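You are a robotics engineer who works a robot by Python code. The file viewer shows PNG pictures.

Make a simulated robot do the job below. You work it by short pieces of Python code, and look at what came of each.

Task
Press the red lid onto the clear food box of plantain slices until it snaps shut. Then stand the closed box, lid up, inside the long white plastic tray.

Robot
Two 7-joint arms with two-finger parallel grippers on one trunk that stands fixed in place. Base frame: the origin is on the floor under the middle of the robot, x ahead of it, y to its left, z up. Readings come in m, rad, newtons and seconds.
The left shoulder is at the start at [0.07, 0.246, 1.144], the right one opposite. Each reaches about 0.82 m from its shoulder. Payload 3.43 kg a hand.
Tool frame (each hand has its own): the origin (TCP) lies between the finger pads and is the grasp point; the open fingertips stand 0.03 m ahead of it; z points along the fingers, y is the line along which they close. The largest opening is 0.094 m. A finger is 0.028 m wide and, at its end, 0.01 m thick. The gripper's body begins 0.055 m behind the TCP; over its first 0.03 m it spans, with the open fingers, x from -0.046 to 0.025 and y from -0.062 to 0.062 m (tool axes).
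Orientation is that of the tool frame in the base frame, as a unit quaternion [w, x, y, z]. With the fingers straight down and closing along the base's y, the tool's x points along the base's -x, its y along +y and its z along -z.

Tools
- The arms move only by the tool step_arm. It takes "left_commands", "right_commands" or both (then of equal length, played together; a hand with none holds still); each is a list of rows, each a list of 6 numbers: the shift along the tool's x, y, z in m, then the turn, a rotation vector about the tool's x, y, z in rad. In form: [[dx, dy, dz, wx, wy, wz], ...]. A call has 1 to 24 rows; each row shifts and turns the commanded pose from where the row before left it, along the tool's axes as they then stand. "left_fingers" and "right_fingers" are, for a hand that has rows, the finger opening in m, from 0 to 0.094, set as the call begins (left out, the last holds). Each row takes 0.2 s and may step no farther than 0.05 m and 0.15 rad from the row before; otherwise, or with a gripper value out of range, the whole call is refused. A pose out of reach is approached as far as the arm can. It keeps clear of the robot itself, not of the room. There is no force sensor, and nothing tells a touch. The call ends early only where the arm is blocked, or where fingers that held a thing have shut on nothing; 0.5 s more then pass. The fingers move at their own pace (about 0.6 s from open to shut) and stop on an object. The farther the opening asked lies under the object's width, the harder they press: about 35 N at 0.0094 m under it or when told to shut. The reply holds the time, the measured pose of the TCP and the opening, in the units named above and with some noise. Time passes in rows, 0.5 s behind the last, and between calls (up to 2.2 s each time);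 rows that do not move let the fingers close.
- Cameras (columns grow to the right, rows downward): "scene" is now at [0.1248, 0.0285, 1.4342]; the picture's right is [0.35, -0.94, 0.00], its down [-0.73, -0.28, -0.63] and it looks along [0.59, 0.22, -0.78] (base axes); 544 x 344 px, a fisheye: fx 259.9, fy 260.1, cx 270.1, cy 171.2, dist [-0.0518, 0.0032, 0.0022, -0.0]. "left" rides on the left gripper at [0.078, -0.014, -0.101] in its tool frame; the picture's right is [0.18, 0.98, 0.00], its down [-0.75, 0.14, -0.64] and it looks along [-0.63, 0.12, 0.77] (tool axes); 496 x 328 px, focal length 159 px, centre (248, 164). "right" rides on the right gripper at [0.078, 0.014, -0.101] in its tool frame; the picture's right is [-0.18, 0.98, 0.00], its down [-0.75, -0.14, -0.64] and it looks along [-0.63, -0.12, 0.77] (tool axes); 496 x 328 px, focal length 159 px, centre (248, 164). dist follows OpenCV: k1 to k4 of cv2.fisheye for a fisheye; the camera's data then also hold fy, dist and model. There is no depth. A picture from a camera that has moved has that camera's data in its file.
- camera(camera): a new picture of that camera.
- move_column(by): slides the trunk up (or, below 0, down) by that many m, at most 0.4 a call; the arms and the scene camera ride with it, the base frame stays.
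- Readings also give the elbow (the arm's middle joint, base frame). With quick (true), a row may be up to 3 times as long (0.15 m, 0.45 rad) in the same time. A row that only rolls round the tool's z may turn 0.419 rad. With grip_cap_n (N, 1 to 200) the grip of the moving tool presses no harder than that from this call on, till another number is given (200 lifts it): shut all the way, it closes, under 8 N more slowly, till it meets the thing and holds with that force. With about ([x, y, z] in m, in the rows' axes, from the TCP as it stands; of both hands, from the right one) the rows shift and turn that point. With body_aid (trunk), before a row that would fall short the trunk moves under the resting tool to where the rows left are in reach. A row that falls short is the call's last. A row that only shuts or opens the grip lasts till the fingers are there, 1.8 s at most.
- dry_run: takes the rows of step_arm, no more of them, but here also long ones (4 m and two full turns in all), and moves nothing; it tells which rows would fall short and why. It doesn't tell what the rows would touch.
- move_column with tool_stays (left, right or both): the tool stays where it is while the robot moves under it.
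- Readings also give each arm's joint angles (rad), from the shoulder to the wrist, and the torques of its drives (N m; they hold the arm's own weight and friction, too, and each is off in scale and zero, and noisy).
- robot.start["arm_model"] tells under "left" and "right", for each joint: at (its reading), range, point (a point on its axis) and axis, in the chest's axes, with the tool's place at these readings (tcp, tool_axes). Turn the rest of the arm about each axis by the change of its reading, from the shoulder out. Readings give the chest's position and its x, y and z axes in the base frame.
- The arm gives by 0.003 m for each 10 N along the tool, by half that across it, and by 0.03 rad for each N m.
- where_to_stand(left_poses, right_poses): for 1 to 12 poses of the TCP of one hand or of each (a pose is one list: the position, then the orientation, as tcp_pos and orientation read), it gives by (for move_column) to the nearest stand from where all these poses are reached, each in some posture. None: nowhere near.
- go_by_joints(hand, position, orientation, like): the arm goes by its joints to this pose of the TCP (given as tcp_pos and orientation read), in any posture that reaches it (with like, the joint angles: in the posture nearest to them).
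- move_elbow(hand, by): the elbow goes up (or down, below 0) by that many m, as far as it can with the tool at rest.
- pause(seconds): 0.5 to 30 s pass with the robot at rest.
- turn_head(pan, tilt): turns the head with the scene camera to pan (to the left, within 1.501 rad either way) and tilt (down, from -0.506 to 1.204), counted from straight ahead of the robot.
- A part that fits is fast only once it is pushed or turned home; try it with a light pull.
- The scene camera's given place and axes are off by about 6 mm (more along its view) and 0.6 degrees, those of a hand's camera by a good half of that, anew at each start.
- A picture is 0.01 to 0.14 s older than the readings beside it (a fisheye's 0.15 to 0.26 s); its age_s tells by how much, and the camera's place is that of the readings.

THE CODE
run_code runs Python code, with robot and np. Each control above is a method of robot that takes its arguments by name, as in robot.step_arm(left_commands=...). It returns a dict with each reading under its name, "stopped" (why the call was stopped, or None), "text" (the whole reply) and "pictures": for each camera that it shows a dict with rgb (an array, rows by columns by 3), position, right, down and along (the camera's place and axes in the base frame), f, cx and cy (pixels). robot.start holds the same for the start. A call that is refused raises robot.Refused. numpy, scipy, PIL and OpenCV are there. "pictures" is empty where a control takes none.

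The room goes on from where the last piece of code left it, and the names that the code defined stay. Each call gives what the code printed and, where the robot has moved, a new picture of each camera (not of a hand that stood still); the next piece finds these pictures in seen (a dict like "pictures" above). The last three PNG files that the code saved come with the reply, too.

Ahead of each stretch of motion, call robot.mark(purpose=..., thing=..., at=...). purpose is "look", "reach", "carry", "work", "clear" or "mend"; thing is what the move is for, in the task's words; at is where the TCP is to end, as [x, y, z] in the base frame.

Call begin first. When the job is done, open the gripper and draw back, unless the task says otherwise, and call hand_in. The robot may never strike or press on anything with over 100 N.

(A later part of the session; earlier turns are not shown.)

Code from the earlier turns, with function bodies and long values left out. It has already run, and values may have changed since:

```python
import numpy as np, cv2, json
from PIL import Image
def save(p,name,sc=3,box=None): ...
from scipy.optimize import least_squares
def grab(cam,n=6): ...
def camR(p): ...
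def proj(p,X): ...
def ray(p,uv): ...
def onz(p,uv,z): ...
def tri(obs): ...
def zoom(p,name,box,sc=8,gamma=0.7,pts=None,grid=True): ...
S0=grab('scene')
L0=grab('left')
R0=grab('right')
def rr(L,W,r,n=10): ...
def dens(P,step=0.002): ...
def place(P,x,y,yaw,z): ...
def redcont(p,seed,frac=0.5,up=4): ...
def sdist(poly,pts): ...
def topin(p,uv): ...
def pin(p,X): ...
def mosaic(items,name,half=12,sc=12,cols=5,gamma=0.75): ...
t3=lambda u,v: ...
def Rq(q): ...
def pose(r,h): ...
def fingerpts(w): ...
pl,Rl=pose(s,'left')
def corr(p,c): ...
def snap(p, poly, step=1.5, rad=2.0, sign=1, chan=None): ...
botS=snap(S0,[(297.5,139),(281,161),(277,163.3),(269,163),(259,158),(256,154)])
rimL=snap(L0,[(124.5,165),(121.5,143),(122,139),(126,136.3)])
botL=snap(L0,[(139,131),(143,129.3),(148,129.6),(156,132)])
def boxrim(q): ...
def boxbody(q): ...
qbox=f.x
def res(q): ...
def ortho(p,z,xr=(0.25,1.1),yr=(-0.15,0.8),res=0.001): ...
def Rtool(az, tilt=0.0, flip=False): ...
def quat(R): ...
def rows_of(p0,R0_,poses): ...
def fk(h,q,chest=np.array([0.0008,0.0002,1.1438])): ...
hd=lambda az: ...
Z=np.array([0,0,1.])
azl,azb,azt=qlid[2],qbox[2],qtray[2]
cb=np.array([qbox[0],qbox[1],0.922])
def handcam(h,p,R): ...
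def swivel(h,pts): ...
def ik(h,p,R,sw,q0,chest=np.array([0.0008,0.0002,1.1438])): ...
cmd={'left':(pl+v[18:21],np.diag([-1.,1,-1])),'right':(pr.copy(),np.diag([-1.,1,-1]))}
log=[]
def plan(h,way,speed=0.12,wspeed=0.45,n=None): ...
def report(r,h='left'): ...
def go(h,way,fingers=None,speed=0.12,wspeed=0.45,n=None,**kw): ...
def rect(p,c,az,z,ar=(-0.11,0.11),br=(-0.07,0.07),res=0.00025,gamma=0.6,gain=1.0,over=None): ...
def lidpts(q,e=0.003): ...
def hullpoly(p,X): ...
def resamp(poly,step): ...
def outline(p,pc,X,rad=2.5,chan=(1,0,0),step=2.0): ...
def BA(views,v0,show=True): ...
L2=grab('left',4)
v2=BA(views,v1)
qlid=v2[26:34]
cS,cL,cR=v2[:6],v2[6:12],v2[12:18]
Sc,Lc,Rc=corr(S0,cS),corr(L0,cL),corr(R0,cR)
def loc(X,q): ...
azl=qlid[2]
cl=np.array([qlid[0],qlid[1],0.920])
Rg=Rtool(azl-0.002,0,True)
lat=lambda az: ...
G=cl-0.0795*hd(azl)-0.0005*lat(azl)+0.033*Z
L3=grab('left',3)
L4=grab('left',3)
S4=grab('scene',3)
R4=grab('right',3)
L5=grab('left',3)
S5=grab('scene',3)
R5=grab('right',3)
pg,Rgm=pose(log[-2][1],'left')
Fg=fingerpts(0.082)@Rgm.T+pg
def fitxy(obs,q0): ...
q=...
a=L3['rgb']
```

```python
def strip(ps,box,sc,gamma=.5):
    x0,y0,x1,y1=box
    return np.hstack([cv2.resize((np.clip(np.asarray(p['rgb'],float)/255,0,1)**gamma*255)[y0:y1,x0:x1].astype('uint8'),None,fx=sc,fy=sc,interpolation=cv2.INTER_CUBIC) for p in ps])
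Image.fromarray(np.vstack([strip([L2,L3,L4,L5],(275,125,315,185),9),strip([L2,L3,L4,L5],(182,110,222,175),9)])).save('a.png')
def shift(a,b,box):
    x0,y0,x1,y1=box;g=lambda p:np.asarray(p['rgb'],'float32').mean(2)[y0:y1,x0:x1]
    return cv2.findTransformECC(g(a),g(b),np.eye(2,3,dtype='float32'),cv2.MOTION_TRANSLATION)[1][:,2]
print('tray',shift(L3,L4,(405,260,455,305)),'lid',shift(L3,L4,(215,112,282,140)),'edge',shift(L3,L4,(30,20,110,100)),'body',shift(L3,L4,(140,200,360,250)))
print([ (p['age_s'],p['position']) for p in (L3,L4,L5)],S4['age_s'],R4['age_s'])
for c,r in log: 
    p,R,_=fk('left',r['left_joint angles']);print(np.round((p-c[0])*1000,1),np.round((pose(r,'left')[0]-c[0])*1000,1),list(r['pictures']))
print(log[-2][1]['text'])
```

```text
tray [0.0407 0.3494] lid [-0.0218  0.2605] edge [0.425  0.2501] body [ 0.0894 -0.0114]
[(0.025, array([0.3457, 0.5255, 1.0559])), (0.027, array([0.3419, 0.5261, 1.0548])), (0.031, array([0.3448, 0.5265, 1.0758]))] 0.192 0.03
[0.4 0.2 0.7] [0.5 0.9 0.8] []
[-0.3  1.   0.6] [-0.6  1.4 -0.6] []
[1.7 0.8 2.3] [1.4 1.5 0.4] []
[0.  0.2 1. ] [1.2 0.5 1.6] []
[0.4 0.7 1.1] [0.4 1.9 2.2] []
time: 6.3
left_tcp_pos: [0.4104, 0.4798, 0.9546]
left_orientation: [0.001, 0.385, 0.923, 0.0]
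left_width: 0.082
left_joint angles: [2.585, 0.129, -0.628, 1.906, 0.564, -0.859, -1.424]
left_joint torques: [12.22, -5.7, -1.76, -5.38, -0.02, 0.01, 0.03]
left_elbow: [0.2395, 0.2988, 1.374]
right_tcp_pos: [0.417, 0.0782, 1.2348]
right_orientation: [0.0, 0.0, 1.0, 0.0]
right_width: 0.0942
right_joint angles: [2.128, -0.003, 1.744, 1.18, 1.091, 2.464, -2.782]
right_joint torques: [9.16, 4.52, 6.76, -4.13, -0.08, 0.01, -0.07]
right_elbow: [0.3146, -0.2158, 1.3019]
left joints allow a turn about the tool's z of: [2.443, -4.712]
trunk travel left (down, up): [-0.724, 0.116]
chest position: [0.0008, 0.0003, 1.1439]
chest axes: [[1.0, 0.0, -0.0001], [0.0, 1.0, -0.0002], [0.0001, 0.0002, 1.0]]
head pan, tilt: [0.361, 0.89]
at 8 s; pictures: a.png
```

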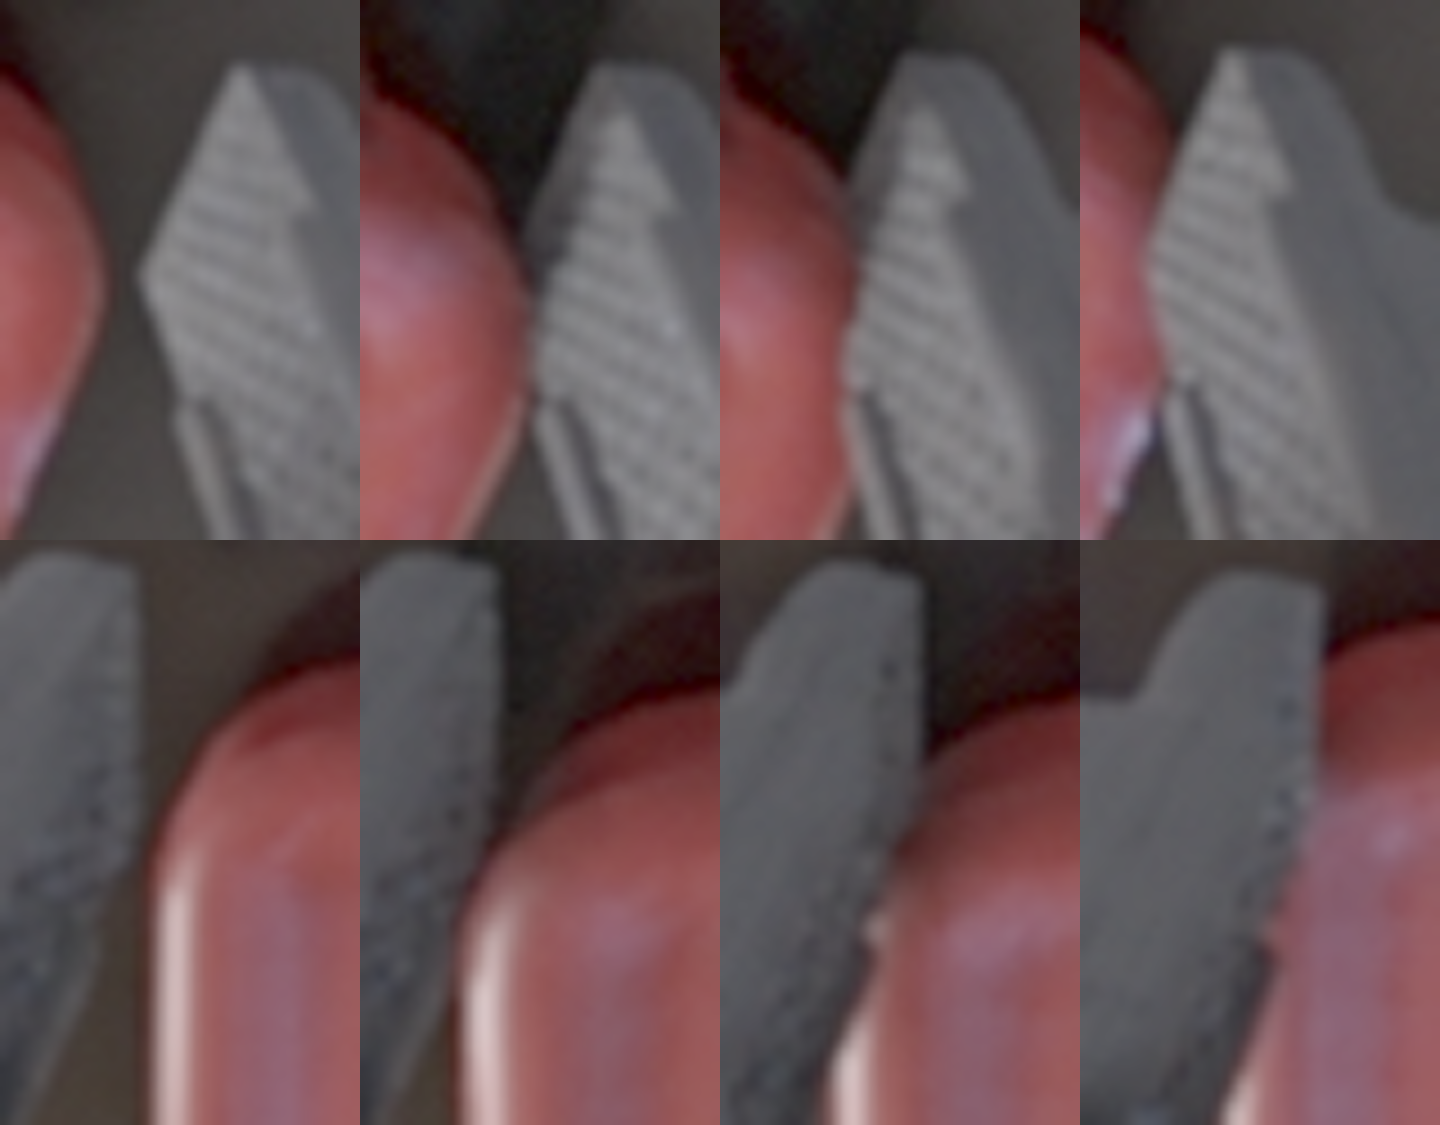

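```python
def lidnow(Sx,Rx,q0,umin=172,umax=420):
    a=outline(Sx,Sc,lidpts(q0),rad=3.5);b=outline(Rx,Rc,lidpts(q0),rad=3.5)
    return fitxy([(Sc,a[a[:,0]>umin]),(Rc,b[b[:,0]<umax])],q0)
q5,e=lidnow(S5,R5,qlid);print(q5,e)
azl=q5[2];cl=np.array([q5[0],q5[1],0.920]);Rg=Rtool(azl+0.001,0,True)
G=cl-0.0685*hd(azl)-0.0005*lat(azl)+0.0315*Z
robot.mark(purpose='mend',thing='red lid',at=[float(x) for x in G])
r=go('left',[(G-0.012*hd(azl)+0.017*Z,Rg),(G-0.010*hd(azl)+0.003*Z,Rg),(G,Rg)],fingers=0.094,speed=0.022)
L6=grab('left',3);S6=grab('scene',3);R6=grab('right',3)
q6,e=lidnow(S6,R6,q5);print(loc(np.r_[q6[:2],0],q5)*1000,q6[2]-q5[2],e)
zoom(L6,'a.png',(170,95,330,200),7,gamma=.55)
```

```text
[ 0.466   0.4216 -0.7737  0.9242  0.1699  0.0987  0.0309  0.0169] 0.09386670407196007
t 9.7 stop None pos [0.4174 0.4694 0.952 ] err mm [0.8 0.3 0.5] rot err [-0.0026 -0.0011 -0.0005] w 0.0934
 q [2.566, 0.101, -0.611, 1.901, 0.595, -0.864, -1.398] tau [12.08, -6.09, -1.54, -5.52, 0.01, -0.06, 0.01] elbow [0.248, 0.2936, 1.3731] chest [0.0008, 0.0003, 1.1439]
[[ 1.7545 -0.9559  0.    ]] -0.005871241846440167 0.08564419530608092
at 10 s; pictures: scene, left, a.png
```

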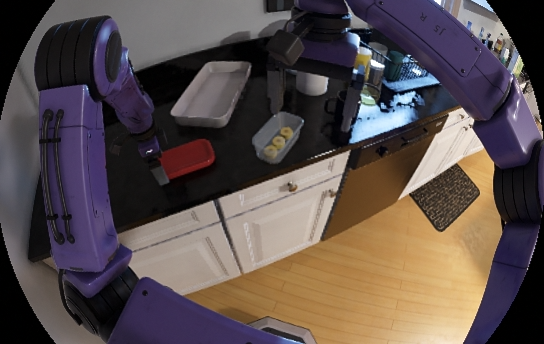

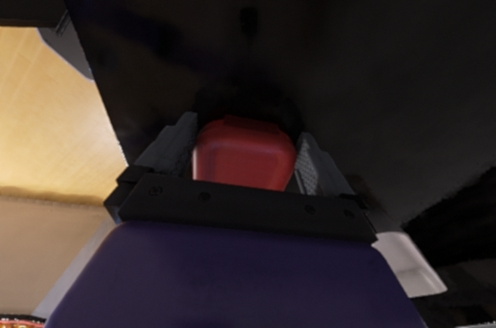

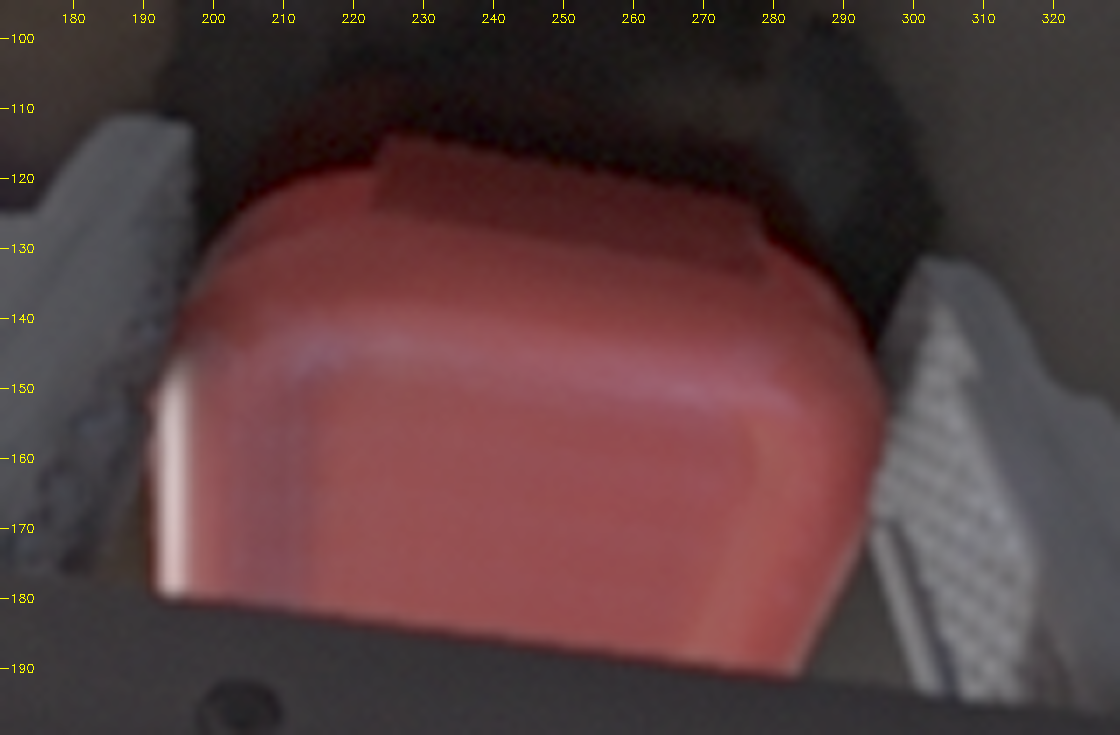

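```python
r=go('left',[(G,Rg)],fingers=0.076,n=1,grip_cap_n=14)
L7=grab('left',3);S7=grab('scene',3);R7=grab('right',3)
q7,e=lidnow(S7,R7,q6);q7,e=lidnow(S7,R7,q7);print(loc(np.r_[q7[:2],0],q6)*1000,q7[2]-q6[2],e)
zoom(L7,'a.png',(170,95,330,200),7,gamma=.55)
```

```text
t 10.7 stop None pos [0.417  0.4699 0.9527] err mm [0.4 0.8 1.2] rot err [-0.0026 -0.0011 -0.0005] w 0.0773
 q [2.566, 0.103, -0.611, 1.897, 0.595, -0.867, -1.396] tau [12.51, -5.24, -1.99, -5.55, -0.05, -0.07, 0.02] elbow [0.248, 0.2936, 1.3731] chest [0.0009, 0.0003, 1.1439]
[[ 9.0602 -1.0864  0.    ]] -0.055933920653761016 0.10771333223152002
at 11 s; pictures: scene, left, a.png
```

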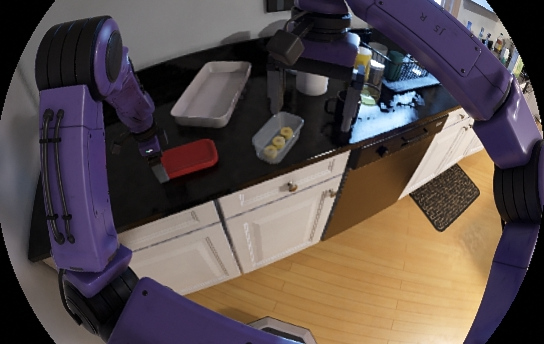

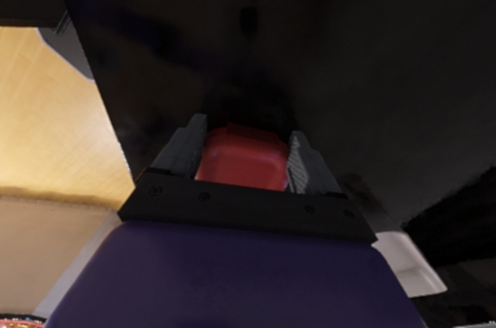

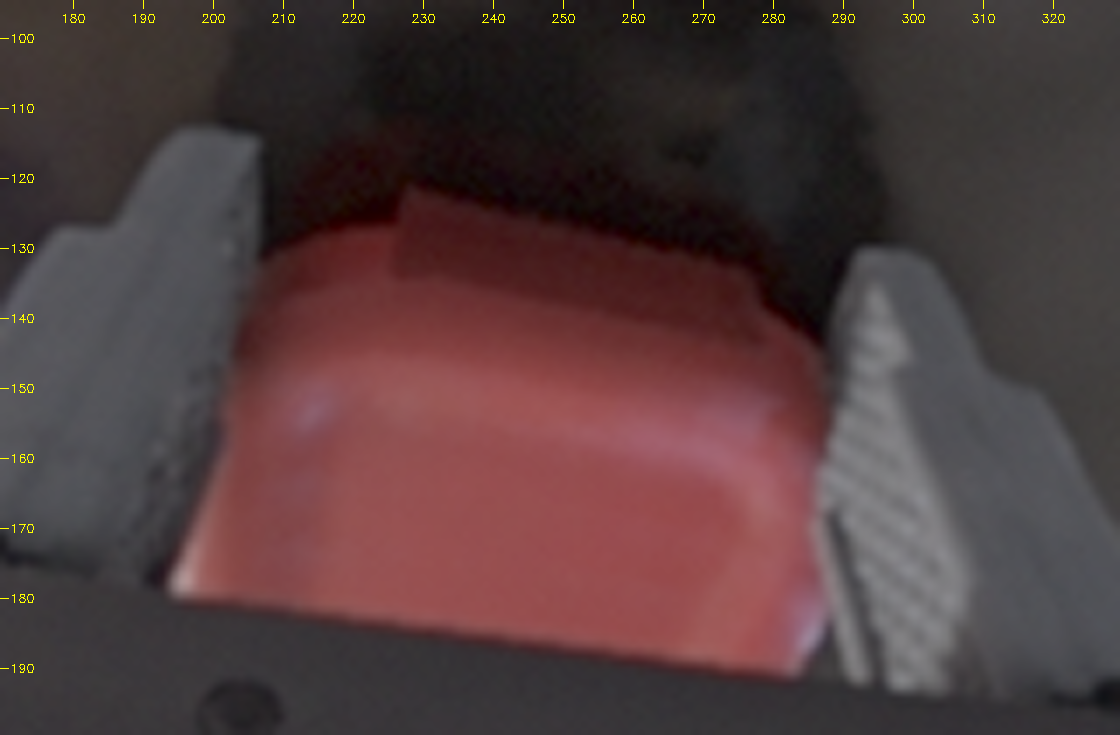

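```python
octo=np.array([(85,18.4),(54,49.35),(-54,49.35),(-85,18.4),(-85,-18.4),(-54,-49.35),(54,-49.35),(85,-18.4)])/1000
def clear(p,R,w,q):
    out=[]
    for sy in(-1,1):
        P=np.array([(x,sy*(w/2+o),.03) for x in np.linspace(-.014,.014,15) for o in(0,.01)])@R.T+p
        out.append(round(sdist(octo,loc(P,q)[:,:2]).min()*1000,1))
    return out
psi=np.radians(22.5);azl=q7[2];cl=np.array([q7[0],q7[1],0.920])
inl=lambda a,b,z:cl+a*hd(azl)+b*lat(azl)+z*Z
print(loc(cmd['left'][0],q7),clear(*cmd['left'],0.0773,q7))
Rg=Rtool(azl+psi,0,True)
G=inl(-0.0620,-0.0122,0.0315)
way=[(inl(-0.074,-0.012,0.0315),Rtool(azl+np.radians(12),0,True)),(G,Rg)]
for p,R in plan('left',way,speed=0.02,wspeed=0.25):print(clear(p,R,0.0935,q7),end=' ')
robot.mark(purpose='mend',thing='red lid',at=[float(x) for x in G])
r=go('left',way,fingers=0.094,speed=0.02,wspeed=0.25)
L8=grab('left',2);S8=grab('scene',3);R8=grab('right',3)
q8,e=lidnow(S8,R8,q7,178,410);print(loc(np.r_[q8[:2],0],q7)*1000,q8[2]-q7[2],e,clear(*pose(r,'left'),r['left_width'],q8))
r=go('left',[(G,Rg)],fingers=0.080,n=1,grip_cap_n=14)
L9=grab('left',3);S9=grab('scene',3);R9=grab('right',3)
q9,e=lidnow(S9,R9,q8,178,410);q9,e=lidnow(S9,R9,q9,178,410);print(loc(np.r_[q9[:2],0],q8)*1000,q9[2]-q8[2],e,clear(*pose(r,'left'),r['left_width'],q9))
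zoom(L9,'a.png',(170,95,330,200),7,gamma=.55)
```

```text
[[-0.0793 -0.0033  0.9515]] [np.float64(0.3), np.float64(0.3)]
[np.float64(5.6), np.float64(5.6)] [np.float64(4.5), np.float64(4.1)] [np.float64(5.2), np.float64(2.6)] [np.float64(5.6), np.float64(1.4)] [np.float64(4.2), np.float64(0.6)] [np.float64(2.2), np.float64(0.1)] [np.float64(0.7), np.float64(-0.0)] t 12.5 stop None pos [0.4231 0.4506 0.9526] err mm [1.5 0.2 1.1] rot err [ 0.      0.     -0.0049] w 0.0938
 q [2.541, 0.016, -0.606, 1.923, 0.702, -0.88, -1.096] tau [12.14, -5.07, -2.26, -5.45, 0.05, -0.07, 0.03] elbow [0.2562, 0.2671, 1.3717] chest [0.0009, 0.0003, 1.1439]
[[ 0.8985 -0.0652  0.    ]] -5.137007094790924e-05 0.0863164117790074 [np.float64(-0.3), np.float64(0.9)]
t 13.3 stop None pos [0.4234 0.4505 0.9527] err mm [1.8 0.1 1.2] rot err [ 0.      0.     -0.0049] w 0.0909
 q [2.541, 0.017, -0.606, 1.923, 0.702, -0.88, -1.096] tau [12.42, -4.37, -2.36, -5.39, -0.08, 0.02, 0.06] elbow [0.2562, 0.2671, 1.3717] chest [0.0008, 0.0002, 1.1439]
[[ 0.8218 -0.6805  0.    ]] 0.005376521029259562 0.09904970932375434 [np.float64(-2.7), np.float64(0.7)]
at 13 s; pictures: scene, left, a.png
```

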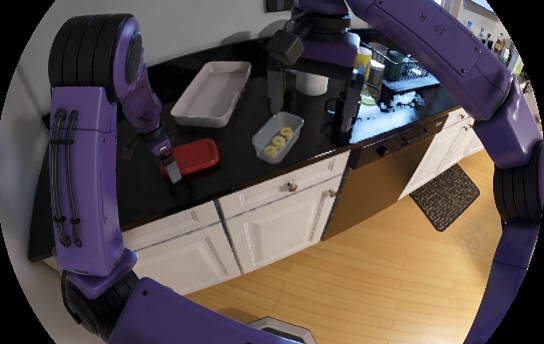

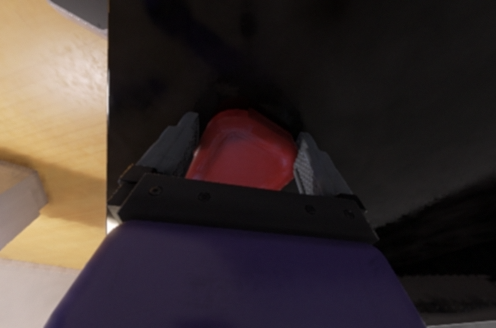

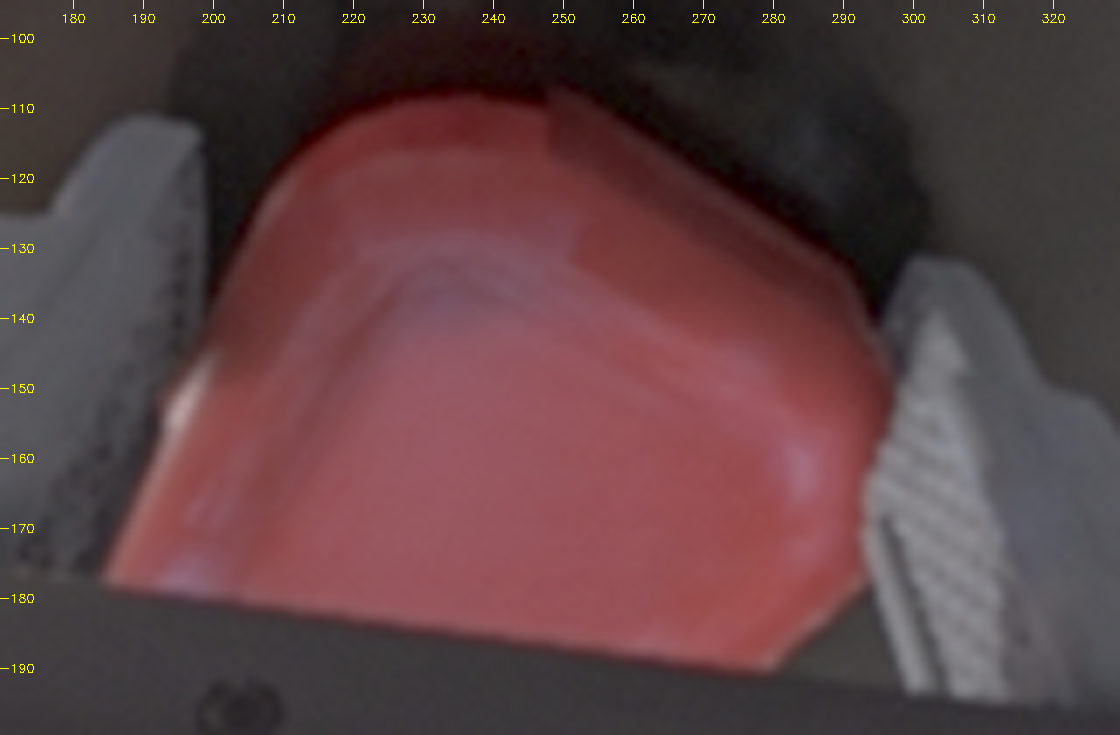

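```python
robot.mark(purpose='carry',thing='red lid',at=[float(x) for x in cb-0.063*hd(azb)-0.012*lat(azb)+0.072*Z])
r=go('left',[(G+0.03*Z,Rg)],speed=0.03)
L10=grab('left',3);S10=grab('scene',3);R10=grab('right',3);r10=r;cmd10=cmd['left']
print('lid shift in hand',shift(L9,L10,(205,100,290,135)))
zoom(L10,'a.png',(170,95,330,200),7,gamma=.55)
q=q9.copy();q[3]+=0.03
zoom(S10,'b.png',(130,120,230,195),10,gamma=.55,pts=[proj(Sc,lidpts(q))])
zoom(R10,'c.png',(350,0,480,120),8,gamma=.55,pts=[proj(Rc,lidpts(q))])
```

```text
t 15.0 stop None pos [0.4217 0.4507 0.9825] err mm [0.1 0.3 1. ] rot err [-0.0015  0.0024 -0.0049] w 0.0909
 q [2.592, -0.024, -0.634, 1.918, 0.712, -0.969, -1.059] tau [12.94, -5.14, -2.53, -6.01, -0.03, -0.06, 0.06] elbow [0.2425, 0.2563, 1.3768] chest [0.0009, 0.0004, 1.1438]
lid shift in hand [-0.1165 -0.2266]
at 15 s; pictures: scene, left, a.png, b.png, c.png
```

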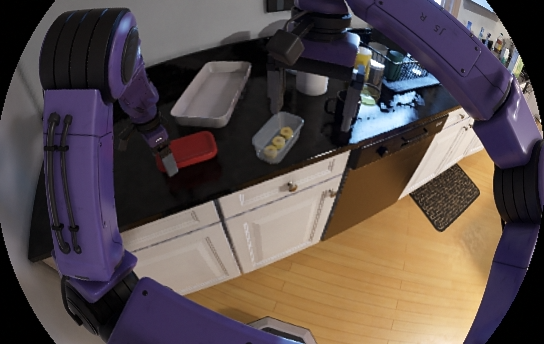

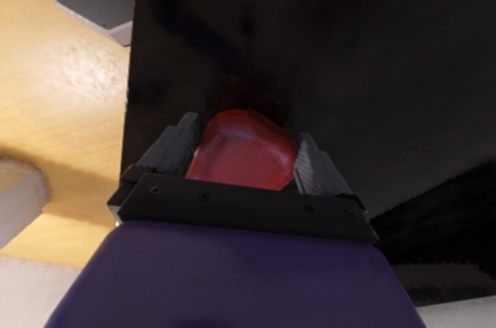

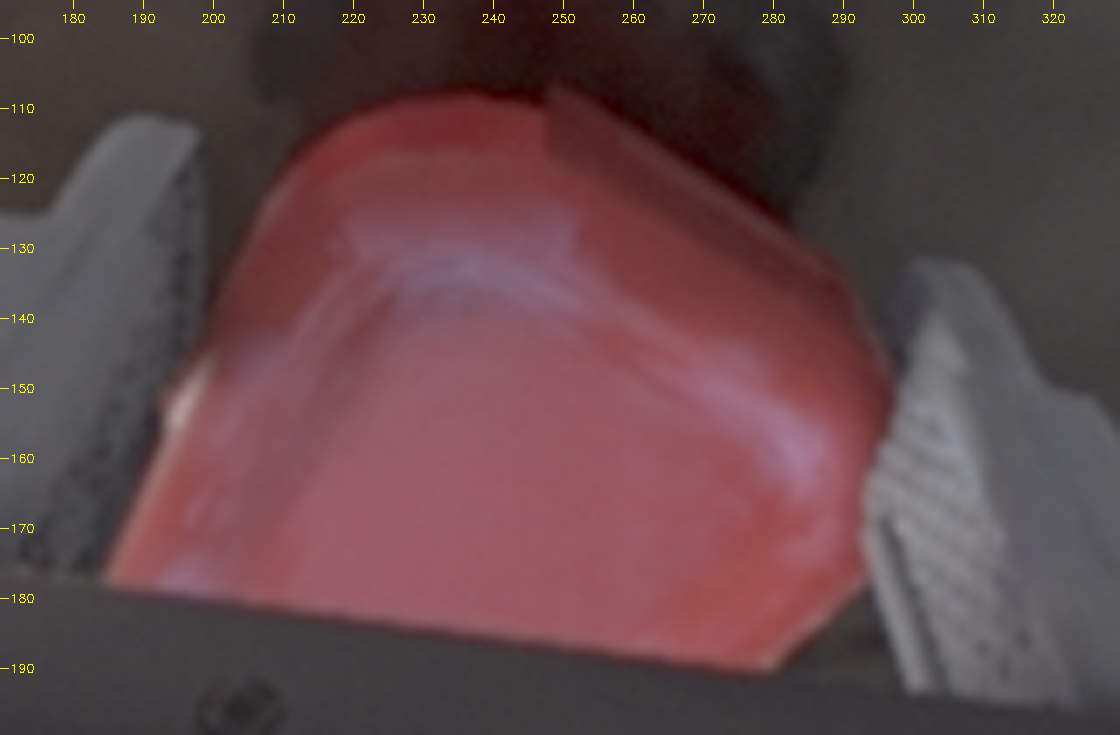

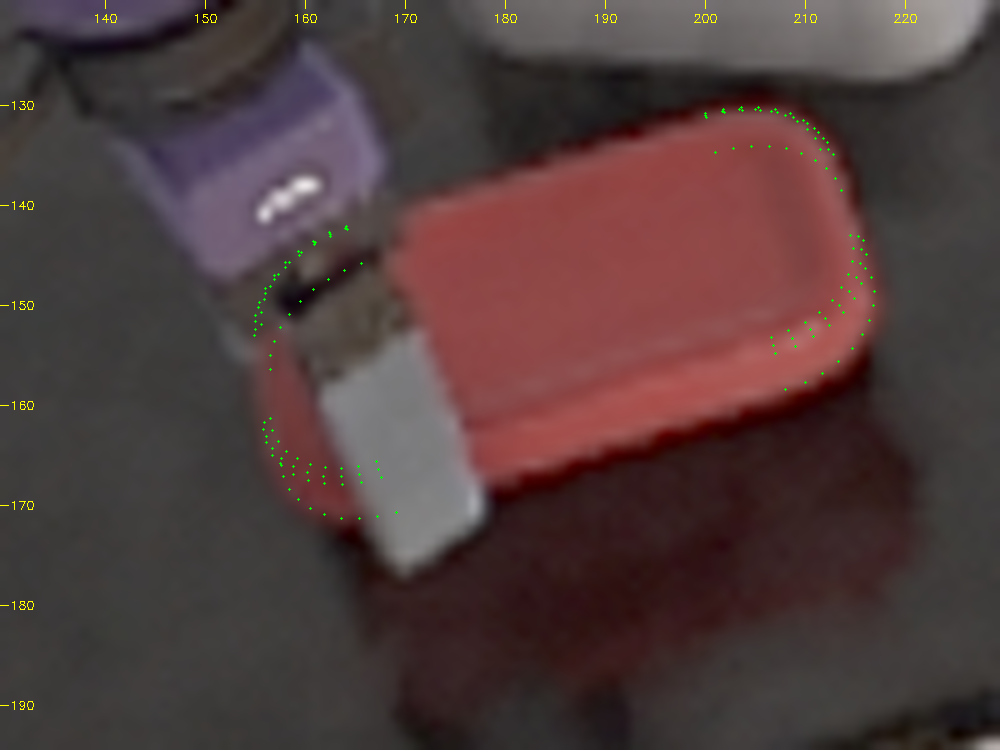

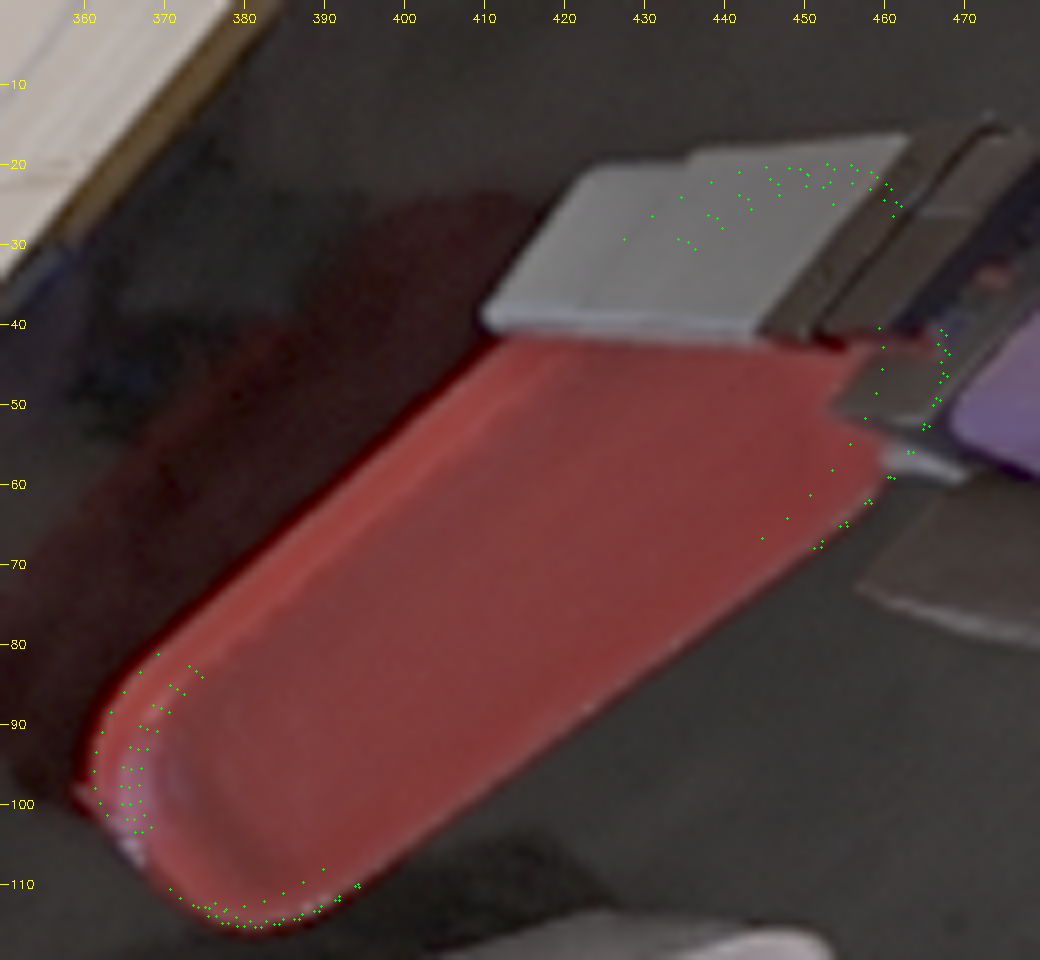

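```python
rimS=np.vstack([snap(S0,[(251.5,140),(252.5,136.5),(273,115)]),snap(S0,[(280,111),(285,111.3),(299,116),(302.5,118.5),(303.5,121.5),(302.5,124.5)])])
rimR=snap(R0,[(310,170.5),(305,171.7),(288,171.7),(284.5,169),(284,160),(286,142)])
def fitbox(rims,bots,q0,t0=0.006):
    def res(q):
        X=boxrim(q);B=boxbody(q)
        rb_=lambda e:np.tanh(e/.8)*.8/.3/np.sqrt(max(1,len(e)/10))
        return np.concatenate([rb_(sdist(pin(p,X),topin(p,c))) for p,c in rims]+[rb_(sdist(pin(p,B),topin(p,c))) for p,c in bots]+[[(q[8]-.920)/.001,(q[7]-t0)/.001]])
    f=least_squares(res,q0,x_scale=0.01);sd=np.sqrt(np.diag(np.linalg.pinv(f.jac.T@f.jac)))
    print(f.x,np.degrees(f.x[2]));print(sd);print([np.round(np.std(sdist(pin(p,boxrim(f.x)),topin(p,c))),2) for p,c in rims],[np.round(np.std(sdist(pin(p,boxbody(f.x)),topin(p,c))),2) for p,c in bots]);return f.x
q0=qbox.copy();q0[7]=.006
qbox=fitbox([(Sc,rimS),(Rc,rimR),(Lc,rimL)],[(Sc,botS),(Lc,botL)],q0)
# camera in the tool frame from nominal mount + fingertip calibration
pl0=pl+v2[18:21];Rl0=Rl
camT=(Rl0.T@(Lc['position']-pl0),Rl0.T@camR(Lc));print(camT[0])
def lcam(p,R,img=None):
    q=dict(L0 if img is None else img);q['position']=p+R@camT[0];q['right'],q['down'],q['along']=(R@camT[1]).T;return q
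mask=np.zeros((328,496),'uint8')
cv2.fillPoly(mask,[np.array([(45,328),(100,235),(113,225),(104,202),(117,183),(117,176),(128,166),(135,164),(165,125),(175,125),(185,111),(198,112),(199,135),(210,117),(225,109),(250,106),(290,132),(296,138),(300,131),(312,135),(320,150),(330,153),(355,193),(370,215),(378,240),(385,255),(427,328)])],1)
gl=loc(G,q9)[0];gpsi=np.arctan2(-Rg[1,0],-Rg[0,0])-q9[2];print('cmd tcp in lid',gl,np.degrees(gpsi))
azb=qbox[2];cb=np.array([qbox[0],qbox[1],0.92])
Pb=cb+gl[0]*hd(azb)+gl[1]*lat(azb);Pb[2]=1.05
im=L10['rgb'].astype('uint8').copy()
for t in (0.3,0.4,0.5,0.6,0.7,0.85,1.0):
    p=cmd['left'][0]*(1-t)+Pb*t;p[2]=1.05;R=Rtool((q9[2]*(1-t)+azb*t)+gpsi,0,True)
    uv=proj(lcam(p,R),dens(boxrim(qbox)[:40]));print(t,1-mask[uv[:,1].astype(int),uv[:,0].astype(int)].mean())
    cv2.polylines(im,[uv.astype('int32')],True,(0,int(255*t),int(255*(1.3-t))),1)
Image.fromarray(im).resize((1488,984)).save('a.png')
print(robot.dry_run(left_commands=rows_of(*cmd['left'],[(cmd['left'][0]+.05*Z,Rg),(Pb,R),(Pb-.06*Z,R),(cb+.11*Z,R),(cb+.07*Z,R)]))['text'])
```

```text
[ 0.6204  0.1959 -0.1734  0.9691  0.1656  0.0956  0.0313  0.0063  0.9198  0.1584  0.0763  0.0277] -9.936282640238373
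[0.0009 0.0003 0.0073 0.0008 0.0022 0.001  0.0023 0.001  0.0009 0.0023 0.0012 0.0018]
[np.float64(0.2), np.float64(0.58), np.float64(0.14)] [np.float64(0.21), np.float64(0.24)]
[ 0.0747 -0.0129 -0.1017]
cmd tcp in lid [-0.0638 -0.0111  0.9515] 22.1948913248187
0.3 0.04854368932038833
0.4 0.10679611650485432
0.5 0.14077669902912626
0.6 0.1456310679611651
0.7 0.1456310679611651
0.85 0.1310679611650486
1.0 0.2669902912621359
every row is in reach
at 15 s; pictures: scene, a.png
```

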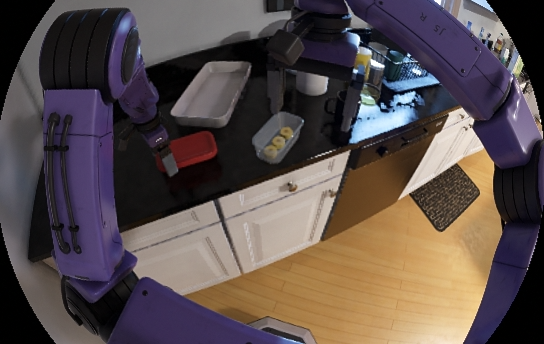

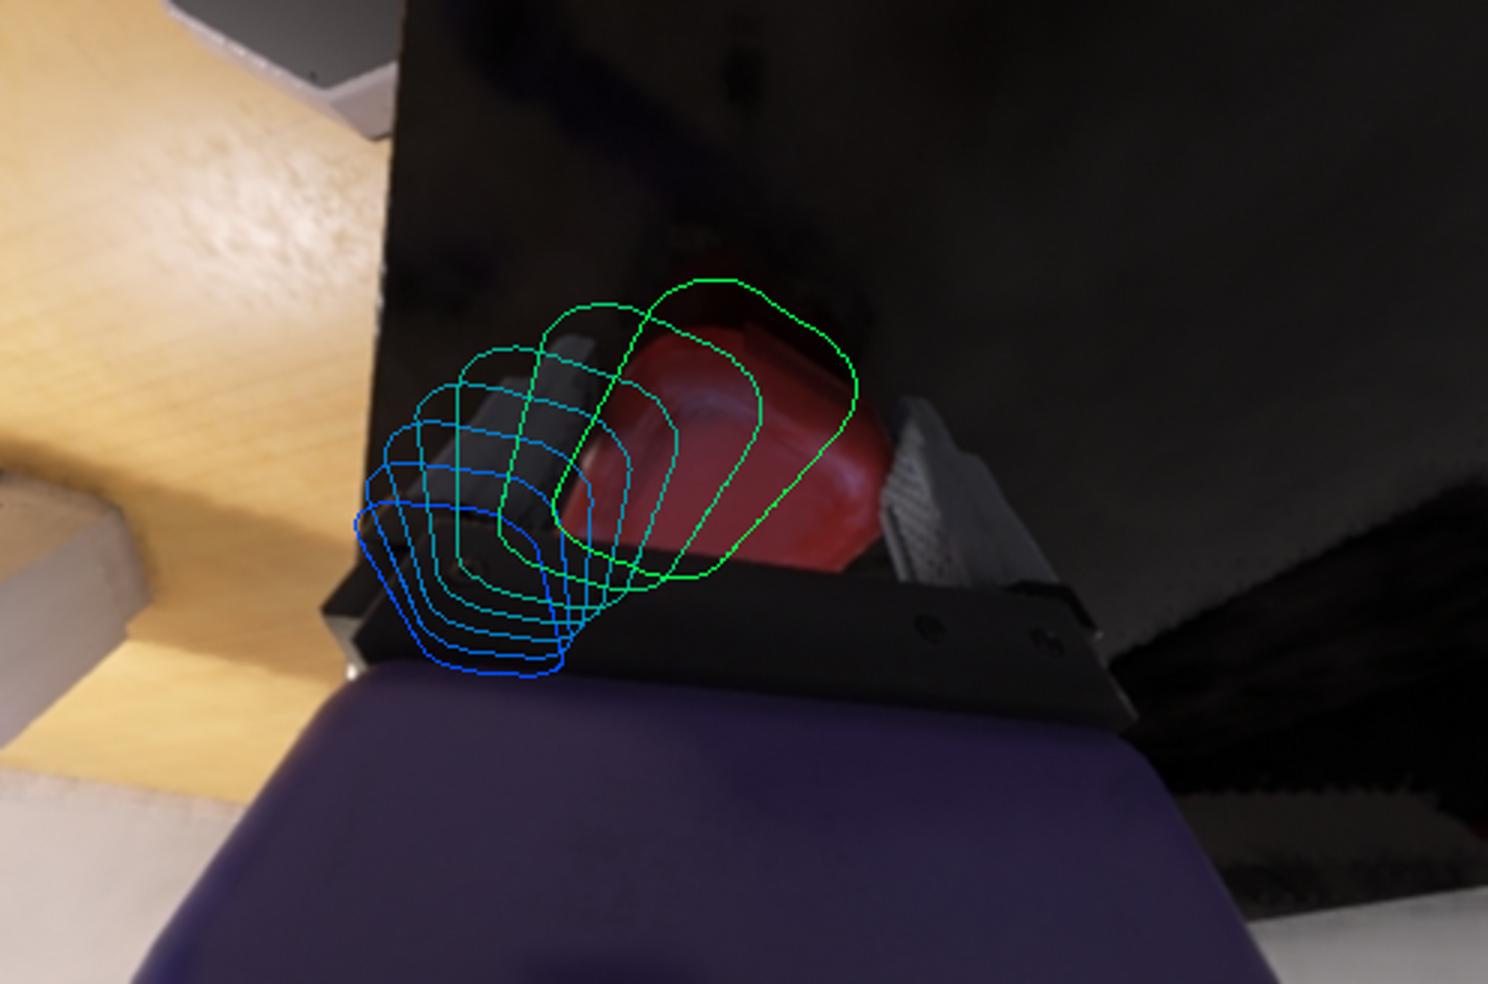

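```python
Rb=Rtool(azb+gpsi,0,True);Pb[2]=1.05
qh=qlid.copy();qh[:3]=qbox[:3];qh[3]=0.9242+(1.05-0.9515)
p0=cmd['left'][0]
wayL=[(p0+(Pb-p0)*np.array([.12,.12,.55]),Rtool(q9[2]+gpsi+.12*(azb-q9[2]),0,True)),(Pb,Rb)]
for az,ti,P in((55,60,[0.55,0.025,1.04]),(55,65,[0.54,0.03,1.045]),(58,65,[0.545,0.03,1.045]),(60,70,[0.545,0.03,1.055]),(64,70,[0.55,0.03,1.055])):
    R_=Rtool(np.radians(az),np.radians(ti),True);c=handcam('right',np.array(P),R_)
    uv=proj(c,np.vstack([boxrim(qbox),boxbody(qbox)]));uv2=proj(c,lidpts(qh))
    a=plan('left',wayL,n=18);b=plan('right',[(np.array(P),R_)],n=18)
    print(az,ti,c['position'],uv.min(0).round(),uv.max(0).round(),uv2.min(0).round(),uv2.max(0).round(),robot.dry_run(left_commands=rows_of(*cmd['left'],a),right_commands=rows_of(*cmd['right'],b))['text'],np.linalg.norm(np.array(rows_of(*cmd['right'],b))[:,3:],axis=1).max())
```

```text
55 60 [ 0.4676 -0.07    1.0254] [227.  50.] [324. 112.] [231. 123.] [329. 148.] every row is in reach 0.10579445916412739
55 65 [ 0.4586 -0.0635  1.0195] [217.  35.] [317. 101.] [224. 112.] [321. 138.] every row is in reach 0.11048323541443317
58 65 [ 0.4686 -0.0677  1.0195] [214.  36.] [314. 101.] [220. 113.] [318. 139.] every row is in reach 0.11286034244161419
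60 70 [ 0.4734 -0.068   1.0189] [204.  13.] [310.  86.] [213.  98.] [313. 126.] every row is in reach 0.11909136503854872
64 70 [ 0.4854 -0.0727  1.0189] [198.  15.] [304.  87.] [208.  99.] [308. 127.] every row is in reach 0.12224022327882346
at 15 s; pictures: scene
```

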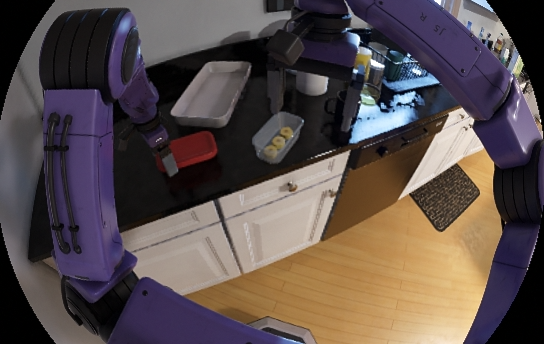

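```python
Rr1=Rtool(np.radians(64),np.radians(70),True);pr1=np.array([0.55,0.028,1.055])
a=plan('left',wayL,n=18);b=plan('right',[(pr1,Rr1)],n=15);b+=[b[-1]]*3
robot.mark(purpose='carry',thing='red lid',at=[float(Pb[0]),float(Pb[1]),0.99])
r=robot.step_arm(left_commands=rows_of(*cmd['left'],a),right_commands=rows_of(*cmd['right'],b))
cmd['left']=a[-1];cmd['right']=b[-1];log.append((cmd['left'],r));report(r);report(r,'right');r11=r;cmd11=cmd['left']
L11=grab('left',4);S11=grab('scene',4);R11=grab('right',4)
print('lid shift in hand',shift(L10,L11,(215,112,280,135)))
L11c=lcam(*pose(r,'left'),L11);R11c=corr(R11,cR);S11c=corr(S11,cS);print(S11['position'],S11['along'])
zoom(L11,'a.png',(170,60,330,170),8,gamma=.6,pts=[proj(L11c,boxrim(qbox)),proj(L11c,boxbody(qbox)[:40]),proj(L11c,lidpts(qh)[:40])])
zoom(S11,'b.png',(230,75,330,175),10,gamma=.6,pts=[proj(S11c,boxrim(qbox)),proj(S11c,boxbody(qbox)[:40]),proj(S11c,lidpts(qh))])
zoom(R11,'c.png',(175,0,335,140),8,gamma=.6,pts=[proj(R11c,boxrim(qbox)),proj(R11c,boxbody(qbox)[:40]),proj(R11c,lidpts(qh))])
```

```text
t 20.3 stop None pos [0.5551 0.1955 1.051 ] err mm [-0.5 -0.5  1. ] rot err [ 0.0022 -0.0018 -0.0057] w 0.0909
 q [2.587, -0.204, -0.052, 1.501, 0.583, -1.29, 0.527] tau [15.86, 2.32, -1.66, -6.85, -0.01, 0.07, -0.03] elbow [0.2434, 0.19, 1.3675] chest [0.0008, 0.0, 1.1437]
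t 20.3 stop None pos [0.548  0.0278 1.0541] err mm [-2.  -0.2 -0.9] rot err [0.0033 0.0033 0.0005] w 0.0942
 q [2.023, 0.634, 0.988, 1.88, 1.107, -0.056, -2.384] tau [10.35, -0.94, 8.38, -3.41, -0.04, -0.48, -0.04] elbow [0.2977, -0.4018, 1.2371] chest [0.0008, 0.0, 1.1437]
Traceback (most recent call last):
  File "code27", line 8, in <module>
    print('lid shift in hand',shift(L10,L11,(215,112,280,135)))
                              ~~~~~^^^^^^^^^^^^^^^^^^^^^^^^^^^
  File "code20", line 8, in shift
    return cv2.findTransformECC(g(a),g(b),np.eye(2,3,dtype='float32'),cv2.MOTION_TRANSLATION)[1][:,2]
           ~~~~~~~~~~~~~~~~~~~~^^^^^^^^^^^^^^^^^^^^^^^^^^^^^^^^^^^^^^^^^^^^^^^^^^^^^^^^^^^^^^
cv2.error: OpenCV(4.12.0) /io/opencv/modules/video/src/ecc.cpp:589: error: (-7:Iterations do not converge) The algorithm stopped before its convergence. The correlation is going to be minimized. Images may be uncorrelated or non-overlapped in function 'findTransformECC'
at 20 s; pictures: scene, right, left
```

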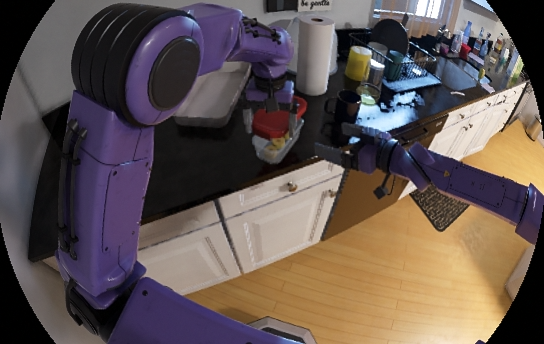

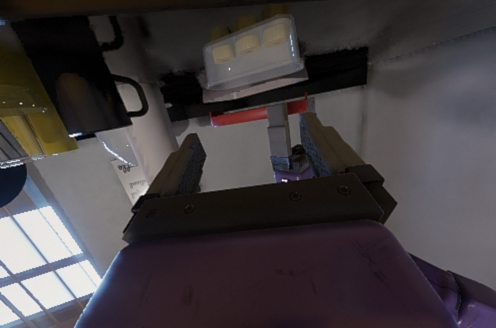

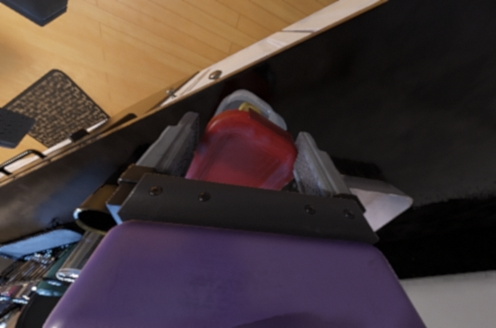

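```python
L11c=lcam(*pose(r11,'left'),L11);R11c=corr(R11,cR);S11c=corr(S11,cS);print(S11['position'],S11['along'])
zoom(L11,'a.png',(170,70,330,180),8,gamma=.6,pts=[proj(L11c,boxrim(qbox)),proj(L11c,boxbody(qbox)[:40]),proj(L11c,lidpts(qh)[:40])])
zoom(S11,'b.png',(230,85,330,175),11,gamma=.6,pts=[proj(S11c,boxrim(qbox)),proj(S11c,boxbody(qbox)[:40]),proj(S11c,lidpts(qh))])
zoom(R11,'c.png',(185,0,335,140),8,gamma=.6,pts=[proj(R11c,boxrim(qbox)),proj(R11c,boxbody(qbox)[:40]),proj(R11c,lidpts(qh))])
```

```text
[0.1248 0.0282 1.4342] [ 0.5885  0.223  -0.7772]
at 20 s; pictures: a.png, b.png, c.png
```

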